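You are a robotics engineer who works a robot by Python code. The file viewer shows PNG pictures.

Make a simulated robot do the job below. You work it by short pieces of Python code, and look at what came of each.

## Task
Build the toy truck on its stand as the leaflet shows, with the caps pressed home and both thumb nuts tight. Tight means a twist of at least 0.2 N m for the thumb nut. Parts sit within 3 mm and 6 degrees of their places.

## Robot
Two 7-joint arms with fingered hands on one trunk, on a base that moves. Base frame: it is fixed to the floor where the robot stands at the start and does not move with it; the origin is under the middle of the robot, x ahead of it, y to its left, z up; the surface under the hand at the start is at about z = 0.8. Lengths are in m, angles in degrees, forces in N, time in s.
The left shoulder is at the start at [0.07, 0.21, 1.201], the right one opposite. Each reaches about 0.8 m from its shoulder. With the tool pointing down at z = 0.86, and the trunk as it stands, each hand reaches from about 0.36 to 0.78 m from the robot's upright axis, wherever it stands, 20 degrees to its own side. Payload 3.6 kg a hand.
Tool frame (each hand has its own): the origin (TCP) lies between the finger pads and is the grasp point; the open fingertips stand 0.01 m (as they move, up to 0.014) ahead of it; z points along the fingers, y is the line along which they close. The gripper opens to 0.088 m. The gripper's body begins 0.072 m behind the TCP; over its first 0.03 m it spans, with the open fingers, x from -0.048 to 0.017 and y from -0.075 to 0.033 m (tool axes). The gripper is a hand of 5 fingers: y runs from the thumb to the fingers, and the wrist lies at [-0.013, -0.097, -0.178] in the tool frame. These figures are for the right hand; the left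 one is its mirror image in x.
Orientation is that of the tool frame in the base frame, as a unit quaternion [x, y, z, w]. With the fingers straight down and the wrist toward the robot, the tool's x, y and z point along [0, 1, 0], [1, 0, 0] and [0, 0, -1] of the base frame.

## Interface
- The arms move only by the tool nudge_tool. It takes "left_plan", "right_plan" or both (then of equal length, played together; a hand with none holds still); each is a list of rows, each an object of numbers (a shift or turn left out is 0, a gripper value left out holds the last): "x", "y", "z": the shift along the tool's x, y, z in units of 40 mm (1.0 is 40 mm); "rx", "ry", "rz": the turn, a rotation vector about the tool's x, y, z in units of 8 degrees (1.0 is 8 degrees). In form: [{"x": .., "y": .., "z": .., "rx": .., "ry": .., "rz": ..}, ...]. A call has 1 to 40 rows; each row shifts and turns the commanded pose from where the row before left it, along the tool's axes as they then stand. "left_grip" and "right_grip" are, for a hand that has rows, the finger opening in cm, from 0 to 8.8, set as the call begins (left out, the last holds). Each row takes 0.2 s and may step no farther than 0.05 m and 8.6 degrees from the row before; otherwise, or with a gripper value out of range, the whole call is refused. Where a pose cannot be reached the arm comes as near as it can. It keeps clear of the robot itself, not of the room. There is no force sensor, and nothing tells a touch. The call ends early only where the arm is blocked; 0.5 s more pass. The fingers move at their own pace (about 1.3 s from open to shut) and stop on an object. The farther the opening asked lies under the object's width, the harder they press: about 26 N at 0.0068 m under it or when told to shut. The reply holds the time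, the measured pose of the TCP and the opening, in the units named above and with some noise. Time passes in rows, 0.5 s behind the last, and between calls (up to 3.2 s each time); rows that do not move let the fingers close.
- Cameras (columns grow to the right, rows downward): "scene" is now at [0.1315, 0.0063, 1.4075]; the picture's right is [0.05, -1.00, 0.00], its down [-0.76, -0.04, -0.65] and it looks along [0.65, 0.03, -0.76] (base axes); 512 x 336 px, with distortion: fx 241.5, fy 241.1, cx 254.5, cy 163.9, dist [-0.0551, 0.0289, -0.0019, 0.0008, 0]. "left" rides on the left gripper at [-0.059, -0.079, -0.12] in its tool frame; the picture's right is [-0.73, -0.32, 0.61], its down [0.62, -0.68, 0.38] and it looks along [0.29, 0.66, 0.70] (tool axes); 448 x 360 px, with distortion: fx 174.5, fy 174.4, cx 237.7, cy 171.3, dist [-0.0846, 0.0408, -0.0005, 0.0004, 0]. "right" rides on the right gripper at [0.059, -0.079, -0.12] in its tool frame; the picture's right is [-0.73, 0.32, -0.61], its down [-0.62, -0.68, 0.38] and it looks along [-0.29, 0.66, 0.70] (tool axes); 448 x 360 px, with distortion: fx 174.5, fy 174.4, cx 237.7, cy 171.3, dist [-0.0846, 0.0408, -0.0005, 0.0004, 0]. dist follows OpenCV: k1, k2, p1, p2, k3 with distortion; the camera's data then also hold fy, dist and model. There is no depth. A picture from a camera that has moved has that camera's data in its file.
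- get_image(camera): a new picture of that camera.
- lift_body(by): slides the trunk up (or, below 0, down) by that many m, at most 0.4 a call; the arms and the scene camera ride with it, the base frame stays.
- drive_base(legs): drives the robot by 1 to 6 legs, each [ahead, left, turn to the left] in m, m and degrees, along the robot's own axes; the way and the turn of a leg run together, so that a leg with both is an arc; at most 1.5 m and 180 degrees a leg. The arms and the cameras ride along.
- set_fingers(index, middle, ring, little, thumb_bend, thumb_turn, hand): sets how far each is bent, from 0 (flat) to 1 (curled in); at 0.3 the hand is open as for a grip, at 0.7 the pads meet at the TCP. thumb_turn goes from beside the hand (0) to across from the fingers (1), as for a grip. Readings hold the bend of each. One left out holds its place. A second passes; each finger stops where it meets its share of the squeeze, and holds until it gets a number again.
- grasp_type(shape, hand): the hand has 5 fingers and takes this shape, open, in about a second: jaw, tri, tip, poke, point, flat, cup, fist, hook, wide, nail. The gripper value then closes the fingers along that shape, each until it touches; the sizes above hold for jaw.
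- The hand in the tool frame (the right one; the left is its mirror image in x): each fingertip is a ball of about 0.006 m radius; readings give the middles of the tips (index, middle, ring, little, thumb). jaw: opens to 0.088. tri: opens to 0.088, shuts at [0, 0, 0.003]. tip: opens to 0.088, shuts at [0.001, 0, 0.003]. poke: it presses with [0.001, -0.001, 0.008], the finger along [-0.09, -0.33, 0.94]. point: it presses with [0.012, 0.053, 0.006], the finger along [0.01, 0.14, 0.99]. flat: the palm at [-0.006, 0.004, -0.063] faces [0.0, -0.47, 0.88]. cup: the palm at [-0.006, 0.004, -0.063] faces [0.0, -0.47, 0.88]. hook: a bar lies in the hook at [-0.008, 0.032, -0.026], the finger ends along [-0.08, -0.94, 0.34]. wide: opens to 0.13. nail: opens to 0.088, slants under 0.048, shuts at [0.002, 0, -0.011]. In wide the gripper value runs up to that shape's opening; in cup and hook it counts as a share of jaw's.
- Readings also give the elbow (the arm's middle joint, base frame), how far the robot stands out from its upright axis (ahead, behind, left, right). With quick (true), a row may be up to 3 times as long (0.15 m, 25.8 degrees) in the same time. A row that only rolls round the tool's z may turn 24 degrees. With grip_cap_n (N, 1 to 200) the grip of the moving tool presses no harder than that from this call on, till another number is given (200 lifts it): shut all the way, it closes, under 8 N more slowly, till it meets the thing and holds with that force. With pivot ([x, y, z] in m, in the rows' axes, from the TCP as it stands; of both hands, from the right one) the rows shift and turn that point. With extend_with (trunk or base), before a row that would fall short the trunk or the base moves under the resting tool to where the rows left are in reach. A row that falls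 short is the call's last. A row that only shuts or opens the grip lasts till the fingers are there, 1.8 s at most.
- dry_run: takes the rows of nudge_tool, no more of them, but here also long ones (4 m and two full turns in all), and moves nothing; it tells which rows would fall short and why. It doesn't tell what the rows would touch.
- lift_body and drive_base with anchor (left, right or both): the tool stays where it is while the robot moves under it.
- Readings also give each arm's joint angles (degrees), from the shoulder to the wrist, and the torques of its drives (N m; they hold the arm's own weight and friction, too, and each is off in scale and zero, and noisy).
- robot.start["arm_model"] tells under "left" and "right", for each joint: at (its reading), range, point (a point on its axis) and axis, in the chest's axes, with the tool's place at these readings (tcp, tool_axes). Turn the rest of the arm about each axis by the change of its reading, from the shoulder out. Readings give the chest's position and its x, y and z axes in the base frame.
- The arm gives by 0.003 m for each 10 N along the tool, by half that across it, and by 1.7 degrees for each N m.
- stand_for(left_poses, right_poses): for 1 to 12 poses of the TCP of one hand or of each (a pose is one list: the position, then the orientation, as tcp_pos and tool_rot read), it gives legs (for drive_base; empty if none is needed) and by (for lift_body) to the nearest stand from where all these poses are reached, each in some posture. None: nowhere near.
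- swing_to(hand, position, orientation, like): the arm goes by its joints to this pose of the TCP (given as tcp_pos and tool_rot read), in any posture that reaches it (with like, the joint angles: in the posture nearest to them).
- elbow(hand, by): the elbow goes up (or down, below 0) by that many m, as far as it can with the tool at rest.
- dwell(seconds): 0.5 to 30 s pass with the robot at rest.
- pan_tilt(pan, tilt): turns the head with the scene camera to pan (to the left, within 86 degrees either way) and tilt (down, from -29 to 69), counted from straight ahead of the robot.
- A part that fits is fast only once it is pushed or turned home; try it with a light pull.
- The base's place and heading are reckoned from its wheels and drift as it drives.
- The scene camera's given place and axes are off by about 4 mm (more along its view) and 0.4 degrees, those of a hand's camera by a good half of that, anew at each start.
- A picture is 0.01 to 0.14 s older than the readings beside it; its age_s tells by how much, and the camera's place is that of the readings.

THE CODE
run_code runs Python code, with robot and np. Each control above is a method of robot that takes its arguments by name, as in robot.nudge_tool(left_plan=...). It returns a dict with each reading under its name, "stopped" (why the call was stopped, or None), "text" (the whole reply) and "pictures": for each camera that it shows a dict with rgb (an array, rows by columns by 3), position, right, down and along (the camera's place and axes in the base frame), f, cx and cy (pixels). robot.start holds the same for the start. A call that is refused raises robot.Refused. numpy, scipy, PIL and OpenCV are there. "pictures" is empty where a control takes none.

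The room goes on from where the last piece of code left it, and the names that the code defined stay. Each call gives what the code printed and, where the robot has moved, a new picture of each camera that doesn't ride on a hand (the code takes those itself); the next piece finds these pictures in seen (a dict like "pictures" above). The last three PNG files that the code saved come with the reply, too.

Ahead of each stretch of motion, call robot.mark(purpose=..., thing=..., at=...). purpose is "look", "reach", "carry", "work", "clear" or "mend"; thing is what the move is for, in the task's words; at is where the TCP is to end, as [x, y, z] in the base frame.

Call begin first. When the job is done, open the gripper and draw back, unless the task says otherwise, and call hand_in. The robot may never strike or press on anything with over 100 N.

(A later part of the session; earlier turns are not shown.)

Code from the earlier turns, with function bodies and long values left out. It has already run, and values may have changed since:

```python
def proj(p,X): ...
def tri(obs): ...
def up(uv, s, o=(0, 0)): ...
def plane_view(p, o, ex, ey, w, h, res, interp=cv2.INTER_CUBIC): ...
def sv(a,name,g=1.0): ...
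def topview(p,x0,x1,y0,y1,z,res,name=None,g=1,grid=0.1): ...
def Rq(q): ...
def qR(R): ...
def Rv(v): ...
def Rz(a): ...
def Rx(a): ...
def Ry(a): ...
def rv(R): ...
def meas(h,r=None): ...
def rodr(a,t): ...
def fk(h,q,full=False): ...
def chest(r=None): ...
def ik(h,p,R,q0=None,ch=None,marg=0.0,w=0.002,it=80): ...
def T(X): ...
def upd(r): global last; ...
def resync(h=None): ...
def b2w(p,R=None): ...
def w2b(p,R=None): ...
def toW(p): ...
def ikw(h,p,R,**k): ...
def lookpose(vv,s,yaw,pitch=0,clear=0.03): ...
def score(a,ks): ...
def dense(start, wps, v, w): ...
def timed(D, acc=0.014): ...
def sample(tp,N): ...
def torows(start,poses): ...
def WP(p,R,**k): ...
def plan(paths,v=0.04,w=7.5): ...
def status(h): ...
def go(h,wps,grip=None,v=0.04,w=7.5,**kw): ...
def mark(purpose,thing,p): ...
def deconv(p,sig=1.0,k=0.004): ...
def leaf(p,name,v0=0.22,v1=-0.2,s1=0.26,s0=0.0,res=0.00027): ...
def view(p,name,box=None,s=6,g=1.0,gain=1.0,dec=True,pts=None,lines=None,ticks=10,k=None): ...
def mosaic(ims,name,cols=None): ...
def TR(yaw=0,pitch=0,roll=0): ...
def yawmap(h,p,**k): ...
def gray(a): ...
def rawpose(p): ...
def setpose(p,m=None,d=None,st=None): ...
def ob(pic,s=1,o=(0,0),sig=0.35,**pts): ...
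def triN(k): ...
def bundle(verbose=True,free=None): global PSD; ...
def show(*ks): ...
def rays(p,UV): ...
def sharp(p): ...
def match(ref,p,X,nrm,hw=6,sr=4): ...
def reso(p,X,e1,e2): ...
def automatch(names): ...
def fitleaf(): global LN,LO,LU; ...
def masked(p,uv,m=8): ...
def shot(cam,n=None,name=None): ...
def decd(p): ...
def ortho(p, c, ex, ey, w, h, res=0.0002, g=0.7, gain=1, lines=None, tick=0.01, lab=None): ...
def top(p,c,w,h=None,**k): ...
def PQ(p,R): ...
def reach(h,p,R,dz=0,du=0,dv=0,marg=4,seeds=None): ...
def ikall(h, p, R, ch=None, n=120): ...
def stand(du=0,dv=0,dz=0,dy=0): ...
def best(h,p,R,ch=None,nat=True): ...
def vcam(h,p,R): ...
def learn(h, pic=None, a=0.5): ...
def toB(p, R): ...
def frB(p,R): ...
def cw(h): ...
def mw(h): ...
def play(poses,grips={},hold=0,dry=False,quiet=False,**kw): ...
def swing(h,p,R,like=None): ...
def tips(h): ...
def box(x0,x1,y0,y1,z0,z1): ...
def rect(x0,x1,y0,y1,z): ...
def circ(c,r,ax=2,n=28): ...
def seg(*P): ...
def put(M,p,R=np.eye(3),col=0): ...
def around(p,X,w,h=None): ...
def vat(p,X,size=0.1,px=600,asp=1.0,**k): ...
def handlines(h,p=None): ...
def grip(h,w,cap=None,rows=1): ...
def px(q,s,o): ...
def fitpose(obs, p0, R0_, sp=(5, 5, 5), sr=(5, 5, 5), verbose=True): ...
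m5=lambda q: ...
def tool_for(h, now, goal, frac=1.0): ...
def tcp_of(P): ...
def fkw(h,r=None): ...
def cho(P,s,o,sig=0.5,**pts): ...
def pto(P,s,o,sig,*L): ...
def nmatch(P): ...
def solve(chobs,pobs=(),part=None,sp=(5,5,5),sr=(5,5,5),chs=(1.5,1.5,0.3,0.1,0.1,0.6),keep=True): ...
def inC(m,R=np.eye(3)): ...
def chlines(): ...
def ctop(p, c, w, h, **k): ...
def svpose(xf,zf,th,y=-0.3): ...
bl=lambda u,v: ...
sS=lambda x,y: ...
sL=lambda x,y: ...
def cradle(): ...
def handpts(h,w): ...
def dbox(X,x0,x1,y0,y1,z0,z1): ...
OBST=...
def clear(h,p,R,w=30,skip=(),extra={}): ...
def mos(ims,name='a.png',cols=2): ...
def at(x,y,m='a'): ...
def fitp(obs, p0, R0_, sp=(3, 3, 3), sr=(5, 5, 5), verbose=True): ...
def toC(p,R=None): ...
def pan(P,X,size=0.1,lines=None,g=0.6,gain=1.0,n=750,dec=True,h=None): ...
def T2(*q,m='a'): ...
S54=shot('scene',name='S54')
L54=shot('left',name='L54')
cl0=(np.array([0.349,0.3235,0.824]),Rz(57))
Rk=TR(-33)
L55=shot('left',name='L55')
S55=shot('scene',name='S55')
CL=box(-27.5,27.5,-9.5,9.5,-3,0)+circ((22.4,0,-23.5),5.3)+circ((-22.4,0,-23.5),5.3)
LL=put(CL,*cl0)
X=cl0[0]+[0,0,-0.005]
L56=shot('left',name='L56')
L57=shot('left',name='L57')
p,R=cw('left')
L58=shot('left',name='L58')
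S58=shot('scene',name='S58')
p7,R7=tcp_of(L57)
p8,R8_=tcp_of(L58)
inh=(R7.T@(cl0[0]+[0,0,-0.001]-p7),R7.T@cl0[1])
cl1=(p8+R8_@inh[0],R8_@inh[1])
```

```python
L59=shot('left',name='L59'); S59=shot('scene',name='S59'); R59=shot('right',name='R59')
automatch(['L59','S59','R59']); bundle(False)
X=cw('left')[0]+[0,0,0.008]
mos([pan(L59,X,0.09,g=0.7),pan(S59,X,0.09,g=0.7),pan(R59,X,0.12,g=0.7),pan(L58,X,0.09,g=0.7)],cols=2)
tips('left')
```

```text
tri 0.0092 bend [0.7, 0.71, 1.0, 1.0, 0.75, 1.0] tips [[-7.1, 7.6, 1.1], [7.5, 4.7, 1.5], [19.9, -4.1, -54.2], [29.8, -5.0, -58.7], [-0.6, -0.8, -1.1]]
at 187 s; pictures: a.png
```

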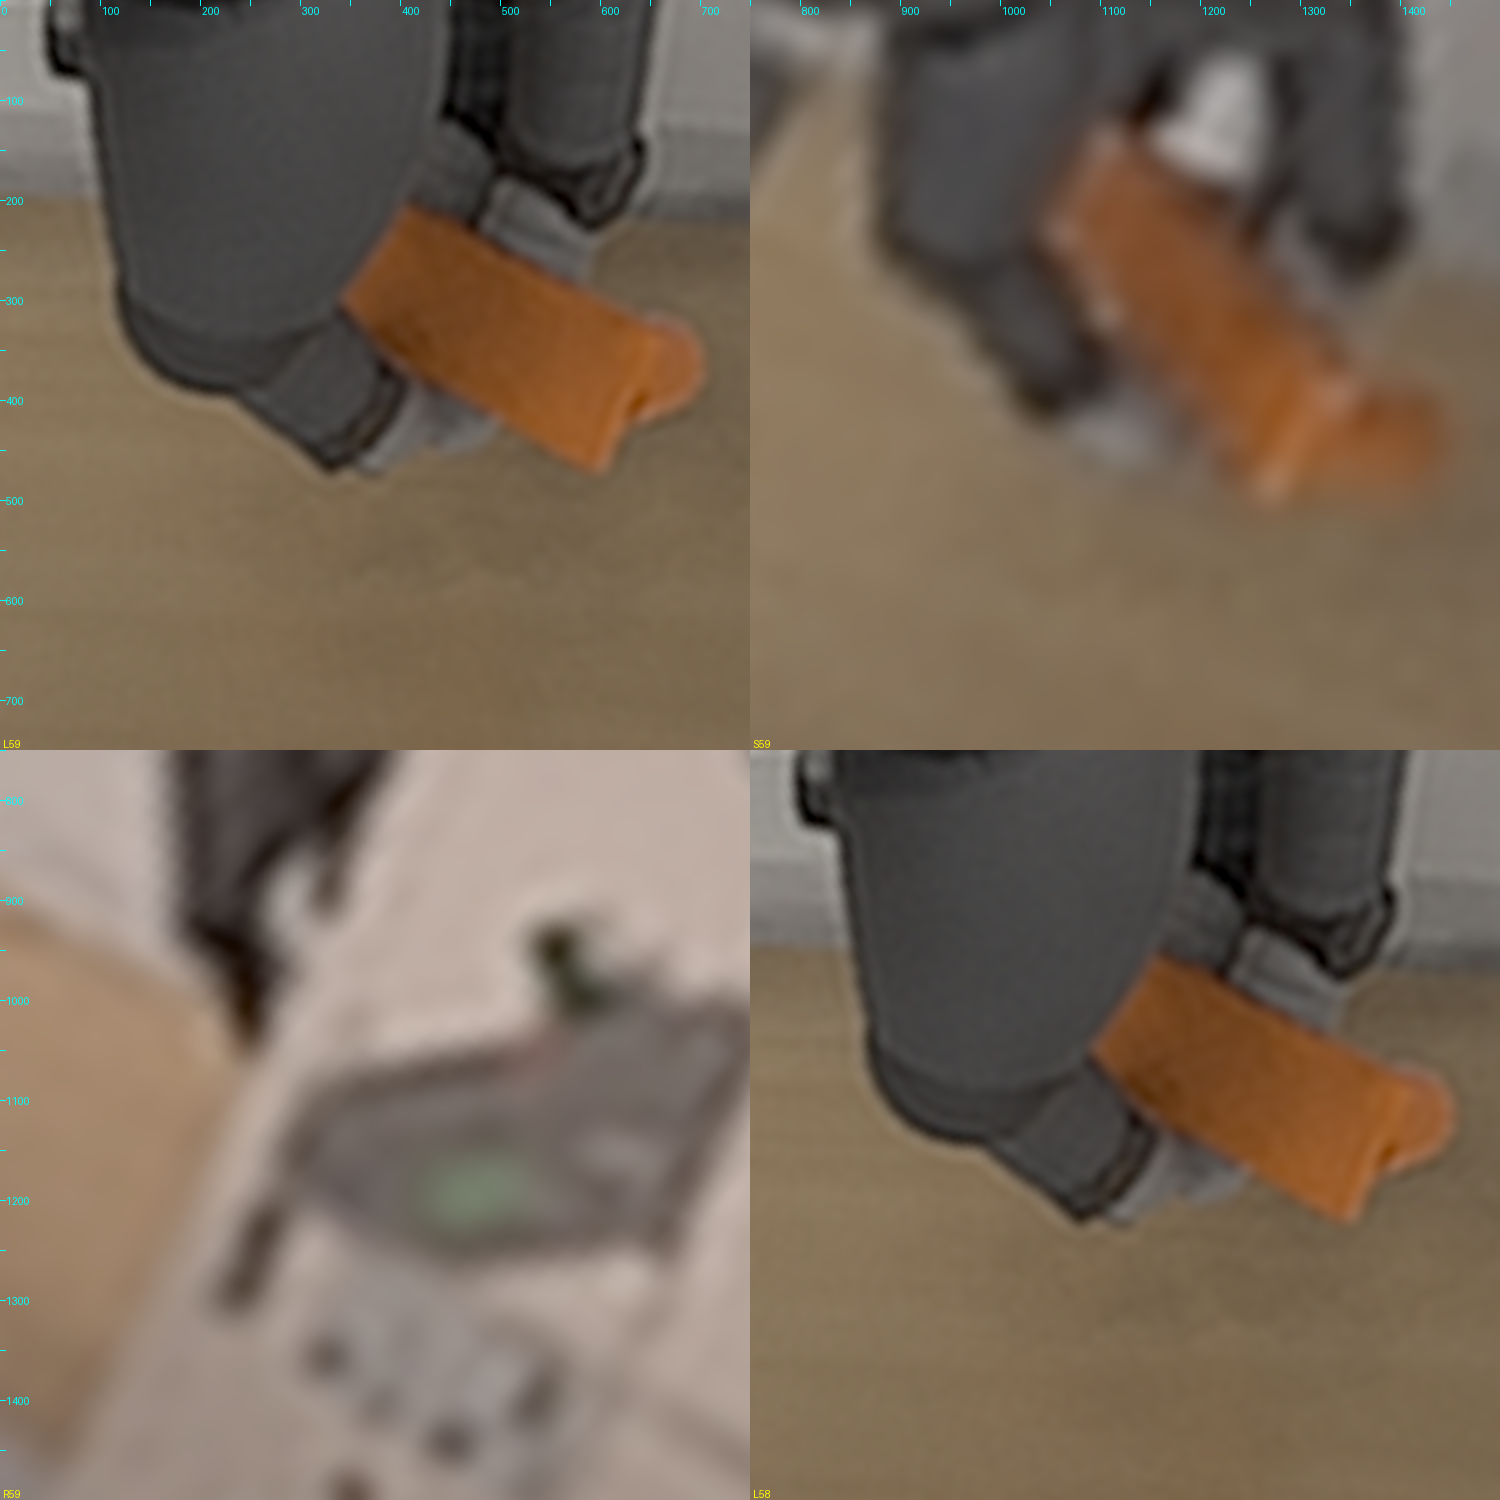

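```python
g0=(cw('left')[0]+[0,0,0.015],Rz(57)@Rx(-45))
cl2=fitp([((-27.5,9.5,0),at(595,470)),((-27.5,-9.5,0),at(647,335)),((-22.4,0,-23.5),at(660,365),0.7),((-27.5,9.5,0),at(1265,495)),((-27.5,-9.5,0),at(1335,388)),((27.5,-9.5,0),at(1110,125)),((27.5,9.5,0),at(1042,235)),((-22.4,0,-23.5),at(1400,440),0.6),((15,9.5,0),at(340,300),2.5)],*g0,sp=(10,10,10),sr=(30,30,30))
p9,R9_=tcp_of(L59)
inh=(R9_.T@(cl2[0]-p9),R9_.T@cl2[1]); print(inh[0]*1000,inh[1])
LL=put(CL,*cl2)
mos([pan(L59,X,0.09,LL,g=0.7),pan(S59,X,0.09,LL,g=0.7)],'b.png')
```

```text
d [  7.   -5.1  -0.9  -9.4 -12.   -2.1] sd [0.8 0.3 0.9 1.1 1.4 0.9] res [ 1.8  3.2 -1.2 -2.7 -2.7 -0.3  0.7  1.6 -0.2 -0.5  0.7 -0.4  1.6  1.   1.8 -0.5  0.   2.3]
[ -0.8907   7.9021 -14.3862] [[ 0.9992  0.0028  0.0395]
 [ 0.0357 -0.4979 -0.8665]
 [ 0.0173  0.8672 -0.4976]]
at 187 s; pictures: b.png
```

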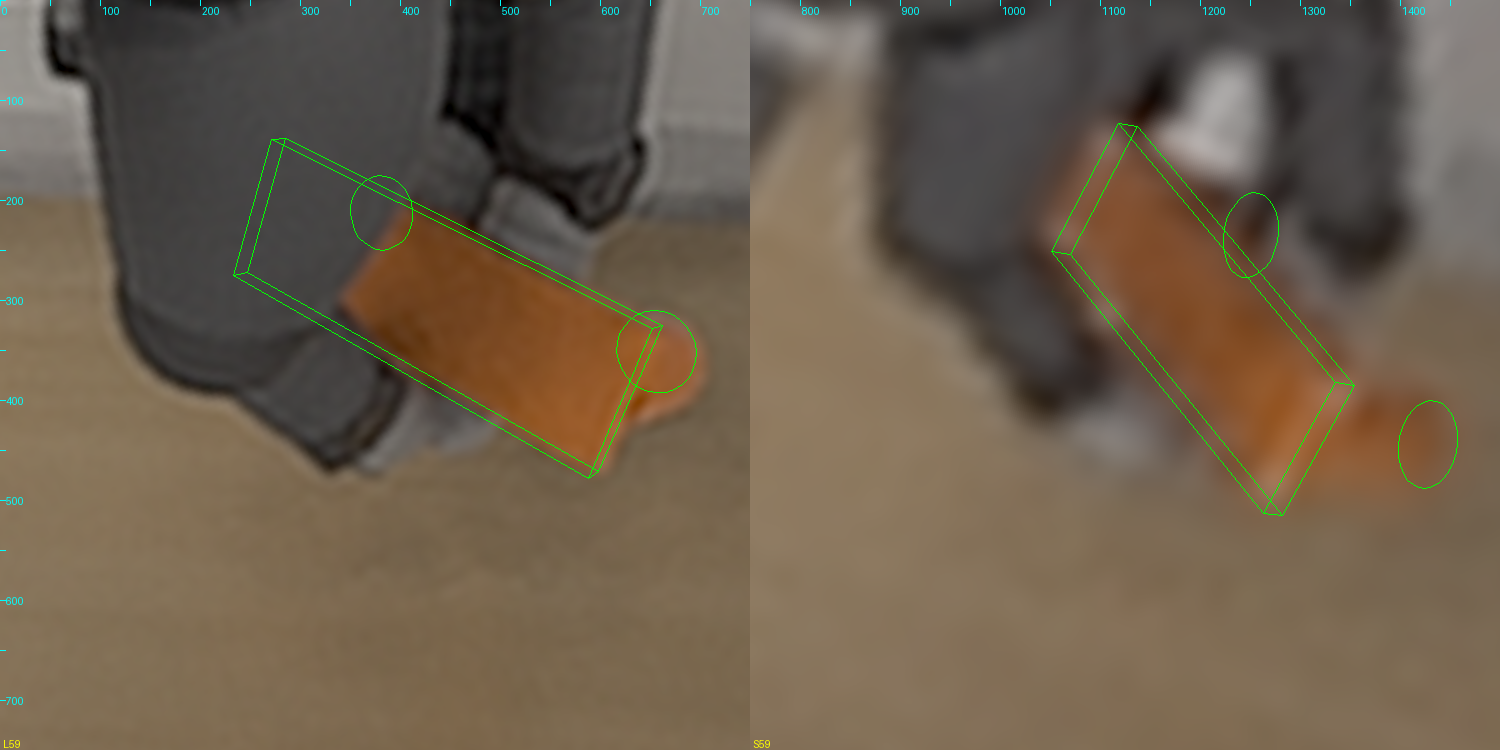

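```python
for pos in [(0.30,0.30),(-0.03,0.20),(0.03,0.21),(-0.06,0.38),(0.17,0.245)]:
    row=[]
    for yaw in (-150,-120,-90,-60,-30,0,30,60,90):
        b=best('left',np.array([*pos,0.822]),TR(yaw,-57)); b2=best('left',np.array([*pos,0.815]),TR(yaw))
        row.append((yaw,b[0],b2[0]))
    print(pos,row)
```

```text
(0.3, 0.3) [(-150, 28, -99), (-120, 21, -99), (-90, 9, -99), (-60, -99, 29), (-30, -99, 50), (0, -99, 44), (30, -99, 28), (60, -99, 16), (90, 14, 11)]
(-0.03, 0.2) [(-150, 2, 25), (-120, 6, 23), (-90, 9, 16), (-60, 12, 8), (-30, 15, 2), (0, 19, 1), (30, 25, 4), (60, 19, -3), (90, 11, 2)]
(0.03, 0.21) [(-150, 7, 22), (-120, 9, 33), (-90, 10, 27), (-60, 12, 18), (-30, 15, 10), (0, 18, 8), (30, 23, 5), (60, 30, -4), (90, 21, 3)]
(-0.06, 0.38) [(-150, 1, 13), (-120, 3, 10), (-90, 5, 9), (-60, 7, 13), (-30, 10, 14), (0, 15, 7), (30, 18, 2), (60, 15, 3), (90, 13, -2)]
(0.17, 0.245) [(-150, 19, 7), (-120, 15, 19), (-90, 13, 35), (-60, 12, 47), (-30, 11, 37), (0, 12, 29), (30, 16, 12), (60, 25, 6), (90, 35, 4)]
at 187 s; pictures: none, as the robot has not moved
```

```python
OBST['rollbar']=(222,242,335,450,800,897); OBST['antenna']=(222,240,500,522,800,946); OBST['nuts']=(92,176,152,185,800,815)
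def pathclear(h,wps,w=30,skip=(),extra={}):
    P=plan({h:wps})[h]; out=[clear(h,p,R,w,skip,extra) for p,R in P]
    return out
p,R=cw('left')
Rs=TR(-90,-57)
hv=np.array([0.012,0.212,0.842])
path=[WP(p+[-0.01,0,0.06],TR(-38,-5)),WP(np.array([0.26,0.30,0.955]),TR(-55,-20)),WP(np.array([0.10,0.24,0.945]),TR(-78,-42)),WP(hv+[0.005,0,0.04],TR(-89,-55)),WP(hv,Rs,v=0.018)]
print(pathclear('left',path,5))
r=go('left',path,dry=True)
```

```text
[(37, 'table', 9), (62, 'table', 9), (66, 'rollbar', 10), (54, 'rollbar', 9), (51, 'rollbar', 9), (58, 'rollbar', 9), (50, 'leaf', 7), (46, 'wheels', 0), (43, 'wheels', 1), (47, 'wheels', 1), (43, 'wheels', 9), (46, 'wheels', 9), (45, 'axR', 8), (43, 'axR', 8), (34, 'table', 4), (23, 'table', 4)]
16 rows: every row is in reach
at 187 s; pictures: scene
```

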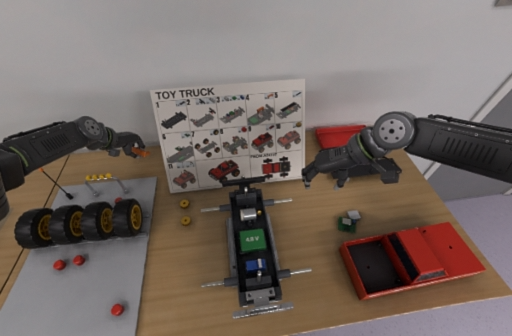

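```python
mark('mend','clamp',np.array([0.012,0.212,0.822]))
r=go('left',path,v=0.03)
tips('left')
L60=shot('left',name='L60'); S60=shot('scene',name='S60'); R60=shot('right',name='R60')
automatch(['L60','S60','R60']); bundle(False)
p0_,R0_=tcp_of(L60)
cl3=(p0_+R0_@inh[0],R0_@inh[1]); LL=put(CL,*cl3); X=cl3[0]+[0,0,-0.01]
mos([pan(L60,X,0.09,LL,g=0.7),pan(S60,X,0.09,LL,g=0.7),pan(L60,X,0.09,g=0.7),pan(S60,X,0.09,g=0.7)])
print(cl3)
```

```text
left tcp [0.0137 0.213  0.8423] err mm [1.7 1.  0.3] deg [-0.1  0.  -0. ] w 0.0 q [95.4, 34.1, -134.4, 120.2, 74.8, -72.0, 10.7]
tri 0.0 bend [0.7, 0.71, 1.0, 1.0, 0.7, 1.0] tips [[-7.0, 4.3, 3.3], [8.3, 1.3, 2.9], [21.0, -3.0, -55.0], [31.4, -5.0, -58.3], [-0.6, -0.5, 2.3]]
(array([0.0129, 0.1961, 0.8435]), array([[ 0.9992,  0.0029,  0.0392],
       [-0.0051,  0.9984,  0.0564],
       [-0.039 , -0.0565,  0.9976]]))
at 192 s; pictures: scene, a.png
```

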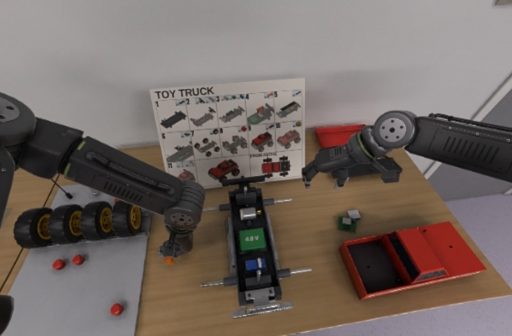

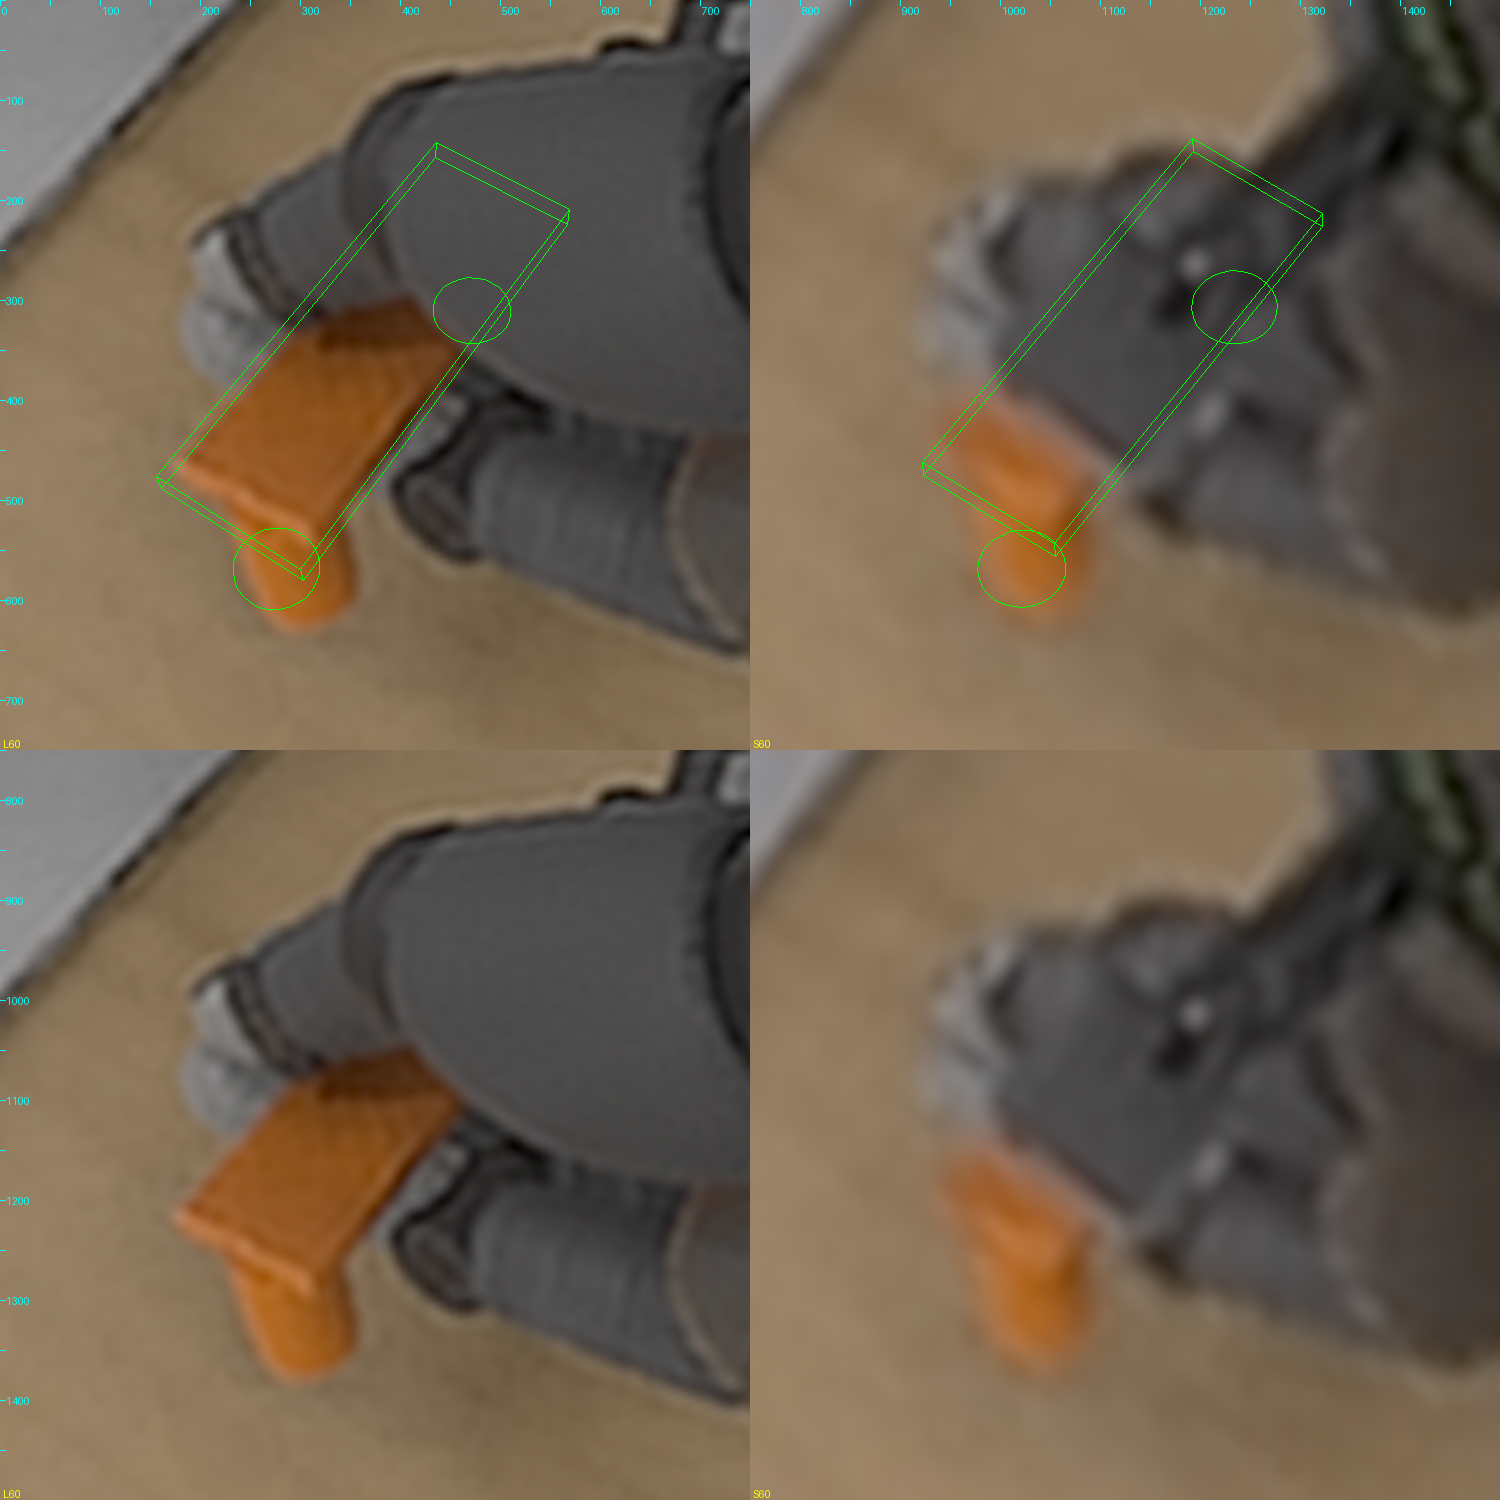

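```python
def fitp(obs,p0,R0_,sp=(3,3,3),sr=(5,5,5),verbose=True,edges=()):
    # obs: (model mm,(P,uv),sigma px); edges: ((a mm),(b mm),(P,uv),sigma)
    from scipy.optimize import least_squares
    def f(x):
        p=p0+x[:3]/1000; R=Rv(x[3:])@R0_
        o_=[(proj(o[1][0],p+R@np.array(o[0],float)/1000).ravel()-o[1][1])/(o[2] if len(o)>2 else 0.4) for o in obs]
        for e in edges:
            P,uv=e[2]; a=p+R@np.array(e[0],float)/1000-P['position']; b=p+R@np.array(e[1],float)/1000-P['position']
            n=np.cross(a,b); n/=np.linalg.norm(n); d=rays(P,np.array([uv]))[0]; d=d/np.linalg.norm(d)
            o_.append([n@d*P['f']/(e[3] if len(e)>3 else 0.4)])
        return np.concatenate(o_+[x[:3]/np.array(sp),x[3:]/np.array(sr)])
    r=least_squares(f,np.zeros(6),diff_step=None,x_scale=1.0); sd=np.sqrt(np.diag(np.linalg.inv(r.jac.T@r.jac)))
    if verbose: print('d',np.round(r.x,1),'sd',np.round(sd,1),'res',np.round(r.fun[:-6],1))
    return p0+r.x[:3]/1000,Rv(r.x[3:])@R0_
print(np.shape(rays(L60,np.array([[200.,200]]))))
CL=box(-28,28,-9,9,-3,0)+circ((22.4,0,-23),6)+circ((-22.4,0,-23),6)
cl4=fitp([((-28,9,0),at(178,463)),((-28,-9,0),at(310,525)),((-22.4,0,-23),at(304,583),0.5),((-28,9,0),at(935,422),0.5),((-28,-9,0),at(1058,492),0.5),((-22.4,0,-23),at(1040,575),0.5)],*cl3,sp=(5,5,5),sr=(20,10,10),edges=[((-28,9,0),(28,9,0),at(298,340)),((-28,-9,0),(28,-9,0),at(447,352))])
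print(cl4)
LL=put(CL,*cl4)
mos([pan(L60,X,0.09,LL,g=0.7),pan(S60,X,0.09,LL,g=0.7)],'b.png')
```

```text
(1, 3)
d [  3.6   1.   -5.2 -12.5   9.9   1.6] sd [0.6 0.7 2.2 1.1 1.1 0.8] res [ 0.3  0.5  0.   0.7 -0.1  0.   2.   2.2  1.1  0.7  1.3 -0.1  1.4 -1.2]
(array([0.0165, 0.1971, 0.8383]), array([[ 0.9778, -0.0533,  0.2028],
       [-0.004 ,  0.9622,  0.2723],
       [-0.2097, -0.2671,  0.9406]]))
at 192 s; pictures: b.png
```

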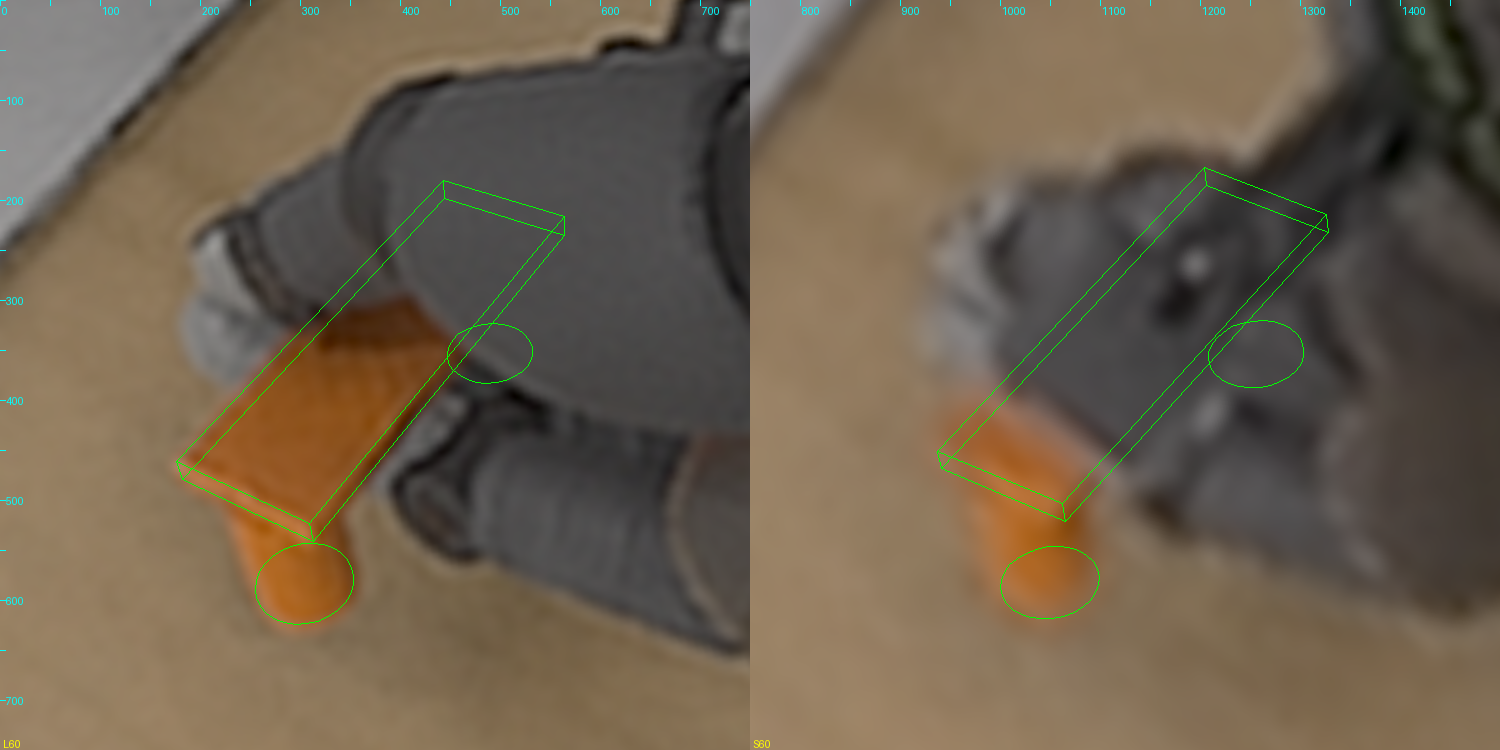

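```python
now=cl4; goal=(np.array([0.0165,0.200,0.8325]),Rx(12)@Ry(-4)@cl4[1])
pt,Rt=tool_for('left',now,goal)
print(pt,best('left',pt,Rt),clear('left',pt,Rt,0))
r=go('left',[WP(pt,Rt)],dry=True,w=4)
```

```text
[0.0117 0.2138 0.8389] (5, [96, 22, -141, 116, 78, -76, 19], [0.06, 0.28, 1.21]) (14, 'table', 4)
4 rows: every row is in reach
at 192 s; pictures: scene
```

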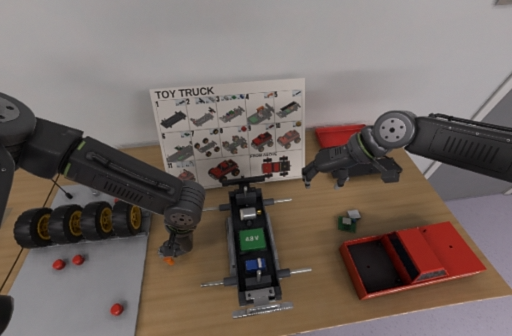

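```python
r=go('left',[WP(pt,Rt)],w=4)
tips('left')
L61=shot('left',name='L61'); S61=shot('scene',name='S61'); R61=shot('right',name='R61')
automatch(['L61','S61','R61']); bundle(False)
inh=(R0_.T@(cl4[0]-p0_),R0_.T@cl4[1])
p1_,R1_=tcp_of(L61)
cl5=(p1_+R1_@inh[0],R1_@inh[1]); LL=put(CL,*cl5); X=cl5[0]+[0,0,-0.01]
mos([pan(L61,X,0.09,LL,g=0.7),pan(S61,X,0.09,LL,g=0.7),pan(L61,X,0.09,g=0.7),pan(R61,X,0.15,LL,g=0.7)])
print(cl5)
```

```text
left tcp [0.0131 0.2133 0.8391] err mm [ 1.4 -0.6  0.2] deg [-0.  -0.2 -0.1] w 0.0 q [94.3, 20.5, -140.7, 114.6, 77.3, -75.8, 18.9]
tri 0.0 bend [0.7, 0.71, 1.0, 1.0, 0.7, 1.0] tips [[-7.0, 4.3, 3.3], [8.3, 1.3, 2.9], [21.0, -3.0, -55.0], [31.4, -5.0, -58.3], [-0.6, -0.5, 2.3]]
(array([0.0157, 0.1992, 0.8317]), array([[ 0.9904, -0.0333,  0.1342],
       [ 0.0245,  0.9975,  0.0667],
       [-0.1361, -0.0628,  0.9887]]))
at 193 s; pictures: scene, a.png
```

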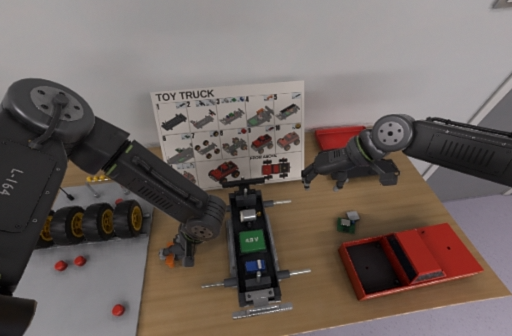

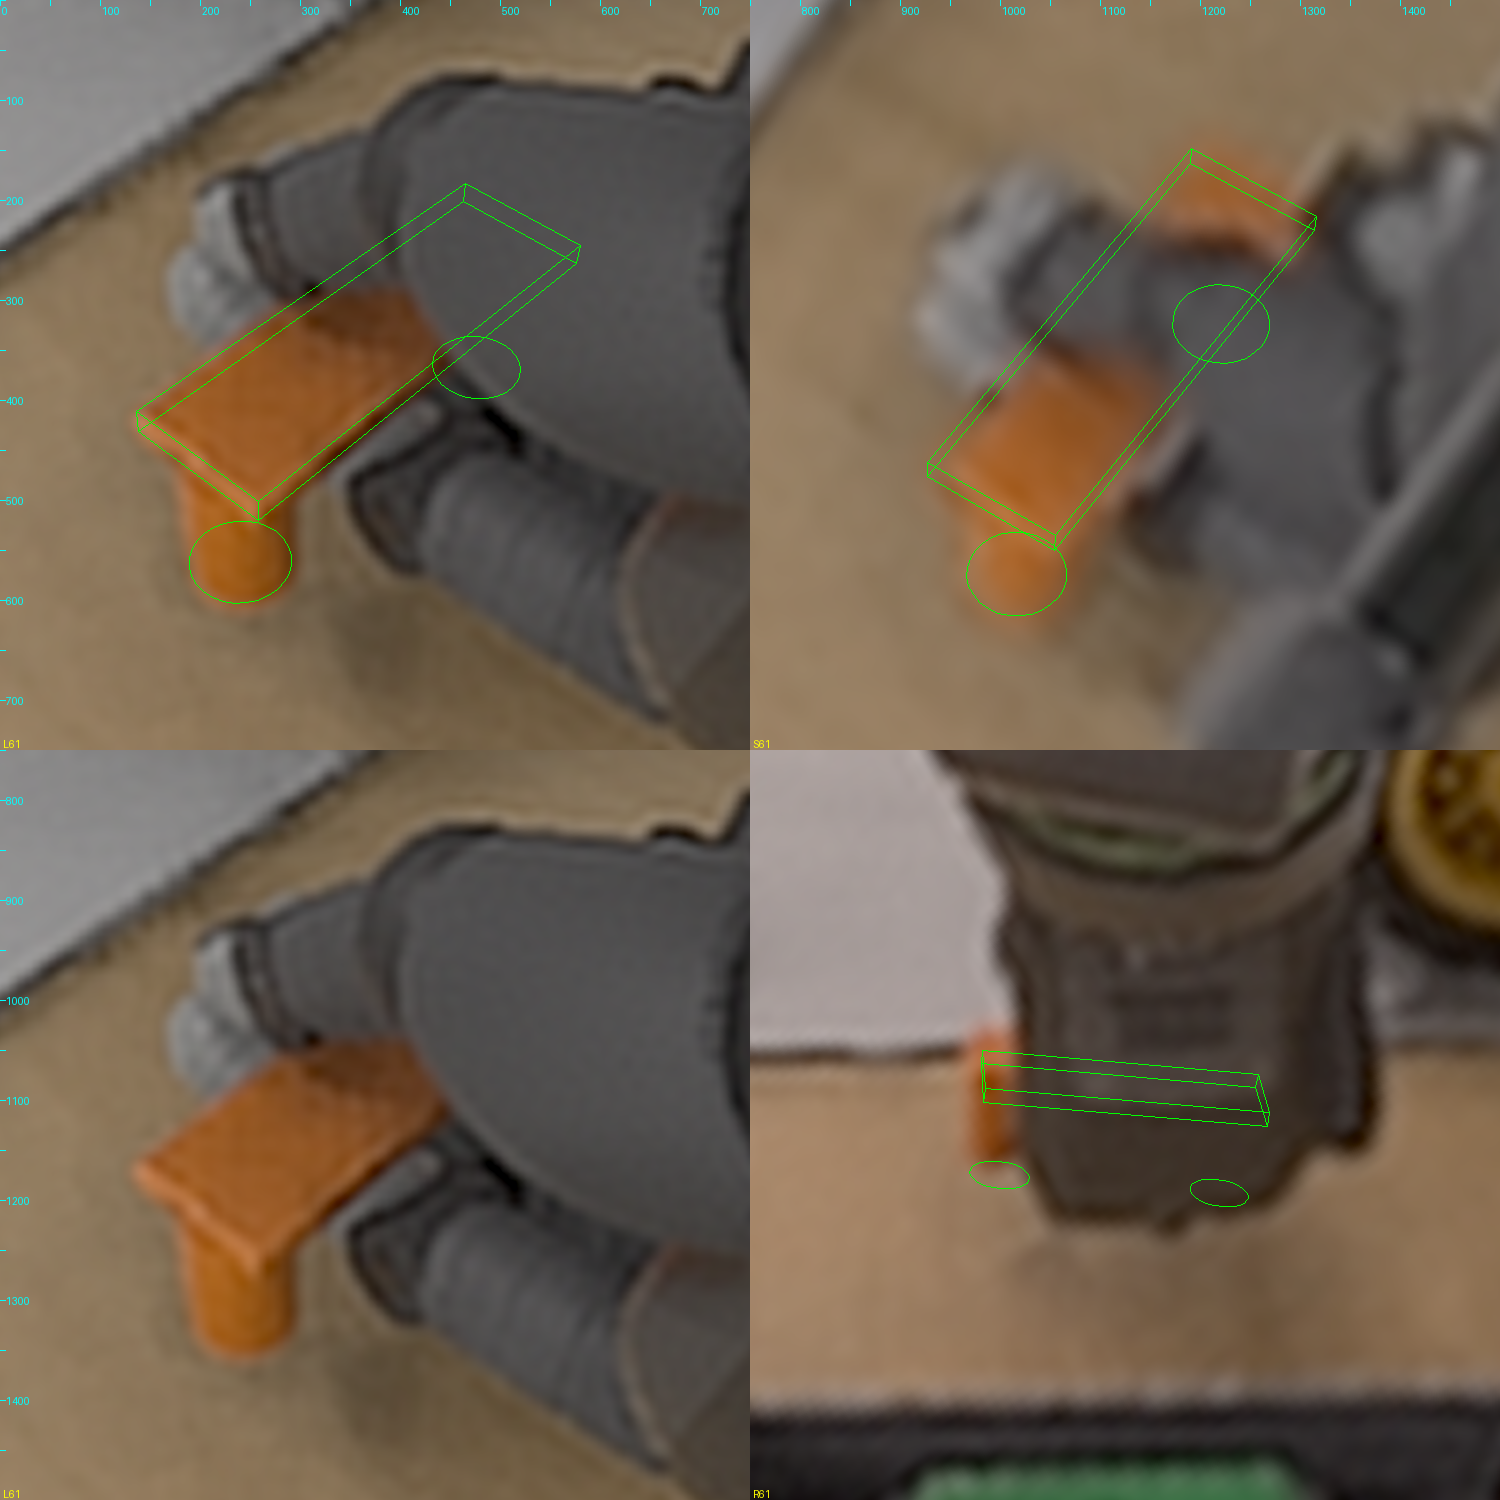

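```python
def onv(o,v):
    P,uv=o; d=rays(P,np.array([uv]))[0]; return P['position']+d*(v-P['position'][1])/d[1]
def onu(o,u):
    P,uv=o; d=rays(P,np.array([uv]))[0]; return P['position']+d*(u-P['position'][0])/d[0]
cl5=fitp([((-28,9,0),at(135,410)),((-28,-9,0),at(257,497)),((-22.4,0,-23),at(239,563),0.5),((-28,9,0),at(930,455),0.5),((-28,-9,0),at(1052,530),0.5),((-22.4,0,-23),at(1018,580),0.5),((28,9,0),at(1195,140),0.5),((28,-9,0),at(1310,205),0.5),((-28,9,0),at(972,1030),0.4),((-22.4,0,-23),at(995,1155),0.4)],*cl5,sp=(5,5,5),sr=(20,10,10),edges=[((-28,9,0),(28,9,0),at(275,300)),((-28,-9,0),(28,-9,0),at(440,345))])
print(cl5)
for s in (-1,1): print(cl5[0]+cl5[1]@np.array([s*0.0224,0,-0.023]))
for v_ in (0.18,0.186,0.192): print(onv(at(1170,1232),v_),onv(at(1085,1220),v_))
```

```text
d [-1.6 -1.4  4.8 -0.3 -0.2  1.4] sd [0.3 0.5 0.8 1.  0.9 0.6] res [ 1.8  1.  -0.6 -0.  -0.4  0.7  0.7  0.8  1.2 -0.1  0.2 -0.6 -0.4  0.7  0.7 -0.1 -0.3  1.  -1.1  0.5 -0.4 -0.2]
(array([0.014 , 0.1978, 0.8365]), array([[ 0.99  , -0.0565,  0.1289],
       [ 0.0471,  0.9961,  0.0748],
       [-0.1326, -0.068 ,  0.9888]]))
[-0.0111  0.195   0.8168]
[0.0332 0.1971 0.8108]
[0.0236 0.18   0.8082] [0.007  0.18   0.8115]
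[0.024  0.186  0.8045] [0.0071 0.186  0.8078]
[0.0244 0.192  0.8007] [0.0073 0.192  0.8041]
at 193 s; pictures: none, as the robot has not moved
```

```python
def intool(o,h_pose,x):
    P,uv=o; d=rays(P,np.array([uv]))[0]; p,R=h_pose; a=R.T@(P['position']-p); b=R.T@d
    t=(x/1000-a[0])/b[0]; return (a+t*b)*1000
for nm,q,x in [('PIPcover',(385,520),-14),('PIP low edge',(400,572),-12),('PIP low edge',(400,572),-8),('MCP low',(660,720),-14),('tip',(205,290),-7)]:
    m=intool(at(*q),(p1_,R1_),x); print(nm,np.round(m,1),np.round(p1_+R1_@m/1000,4))
```

```text
PIPcover [-14.   20.5 -25.8] [-0.001   0.1822  0.8278]
PIP low edge [-12.   35.4 -19.6] [0.0021 0.1826 0.8117]
PIP low edge [ -8.   45.2 -11.2] [0.007  0.1869 0.7999]
MCP low [-14.   27.7 -60.6] [-0.002   0.1472  0.8334]
tip [-7.   5.6  6.7] [0.0063 0.2178 0.8305]
at 193 s; pictures: none, as the robot has not moved
```

```python
r=robot.set_fingers(thumb_bend=0.4,hand='left'); upd(r); tips('left')
L62=shot('left',name='L62')
p,R=cw('left')
pA=np.array([p[0],p[1],0.8255]); RA=Rx(-4)@R
pB=np.array([p[0],p[1]-0.0005,0.8175]); RB_=Rx(-12)@R
mos([pan(L62,X,0.09,put(CL,*cl5),g=0.7)],'b.png')
```

```text
fingers 0.0184 bend [0.73, 0.74, 1.0, 1.0, 0.33, 1.0] tips [[-6.4, -1.2, 0.2], [8.5, -4.7, -1.1], [21.0, -3.0, -55.0], [31.4, -5.0, -58.3], [5.0, -34.1, 3.4]]
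at 195 s; pictures: scene, b.png
```

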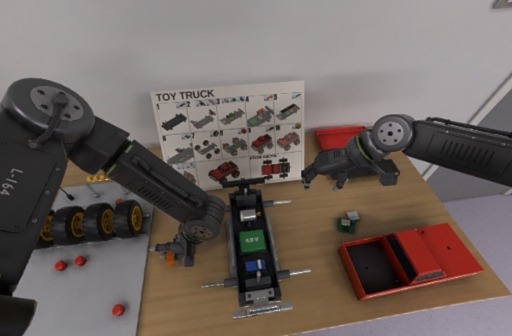

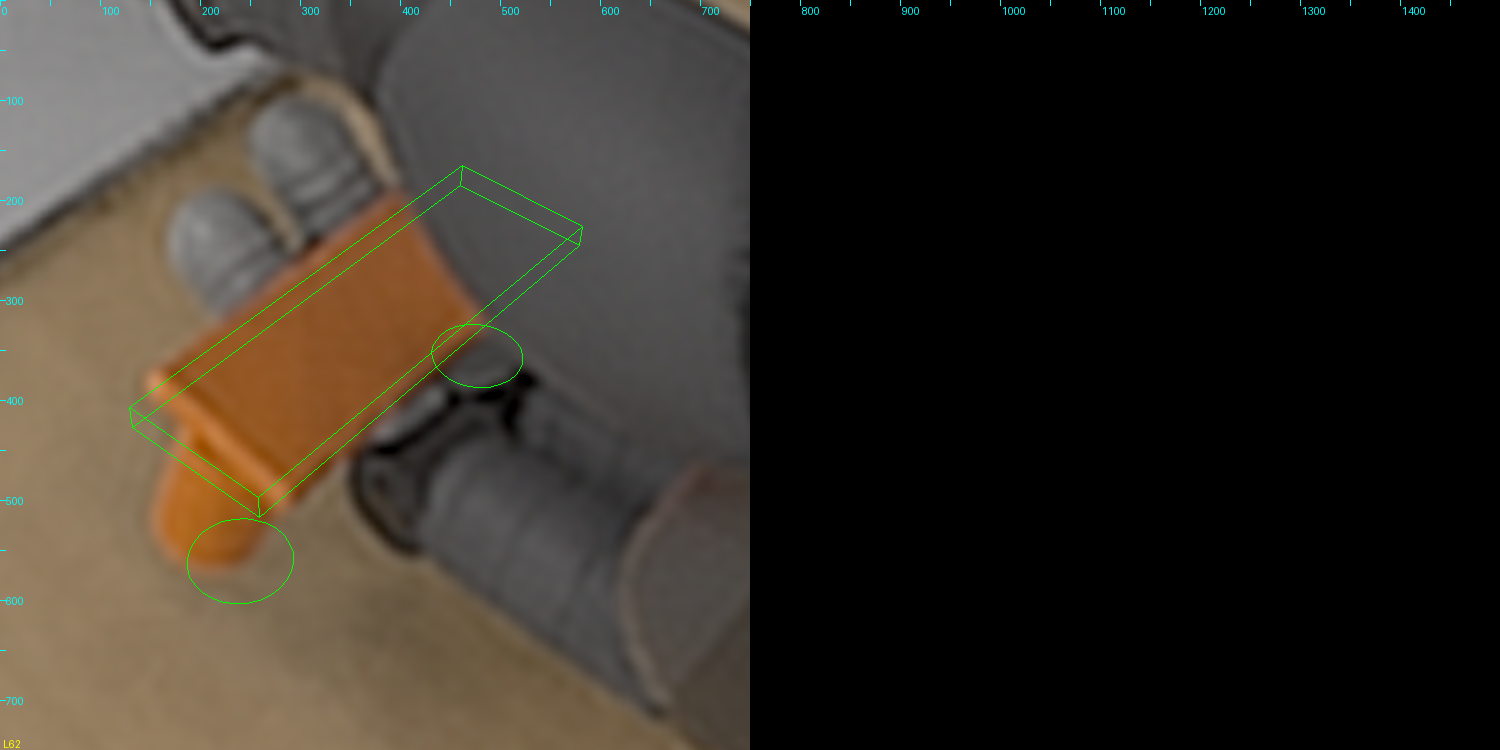

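```python
S62=shot('scene',name='S62'); R62=shot('right',name='R62'); automatch(['L62','S62','R62']); bundle(False)
mos([pan(L62,X,0.09,g=0.7),pan(S62,X,0.09,g=0.7),pan(R62,X,0.15,g=0.7)],'a.png')
```

```text
at 195 s; pictures: a.png
```

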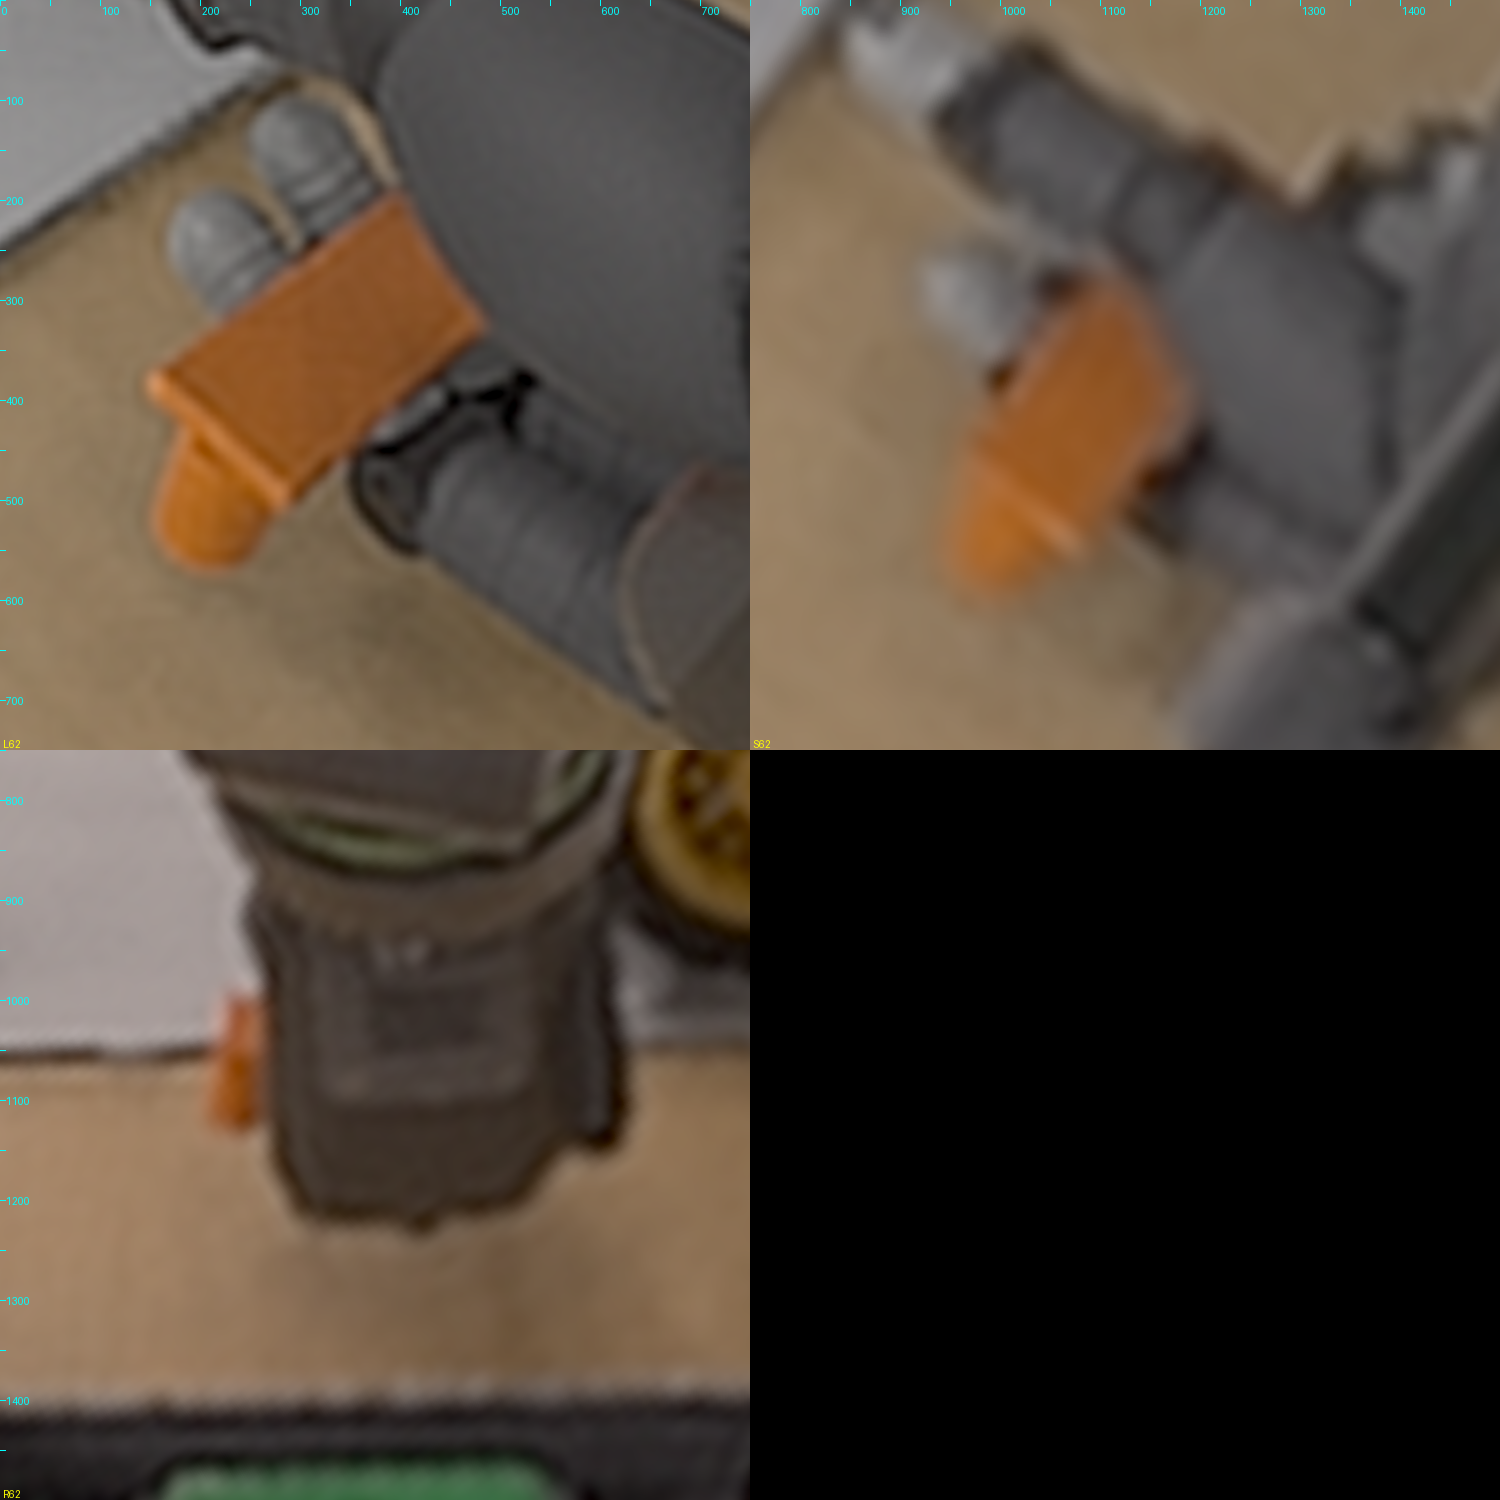

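```python
cl6=fitp([((-28,9,0),at(152,372)),((-28,-9,0),at(283,492)),((-22.4,0,-23),at(208,525),0.5),((-28,9,0),at(965,450),0.5),((-28,-9,0),at(1078,540),0.5),((-22.4,0,-23),at(993,560),0.5),((-28,9,0),at(225,997),0.4),((-22.4,0,-23),at(235,1122),0.4)],*cl5,sp=(5,5,5),sr=(20,10,10),edges=[((-28,9,0),(28,9,0),at(395,190)),((-28,-9,0),(28,-9,0),at(480,322))])
print(cl6)
for s in (-1,1): print(cl6[0]+cl6[1]@np.array([s*0.0224,0,-0.023]))
p2_,R2_=tcp_of(L62); print(p2_, R2_.T@(cl6[0]-p2_)*1000)
mos([pan(L62,X,0.09,put(CL,*cl6),g=0.7),pan(S62,X,0.09,put(CL,*cl6),g=0.7)],'b.png')
```

```text
d [ 0.1 -2.3  4.8 15.7  5.   0.3] sd [0.3 0.5 0.9 1.  1.  0.6] res [ 1.8  0.3 -1.1 -0.3  0.   0.5 -0.8  0.1  0.6 -1.2 -0.4 -1.  -0.7  0.9 -0.5 -0.1 -0.6  0. ]
(array([0.0141, 0.1955, 0.8413]), array([[ 0.9752, -0.0558,  0.214 ],
       [ 0.0983,  0.9762, -0.1935],
       [-0.1981,  0.2098,  0.9575]]))
[-0.0127  0.1977  0.8237]
[0.031  0.2022 0.8148]
[0.0128 0.2135 0.8386] [  1.8088   4.0033 -17.7278]
at 195 s; pictures: b.png
```

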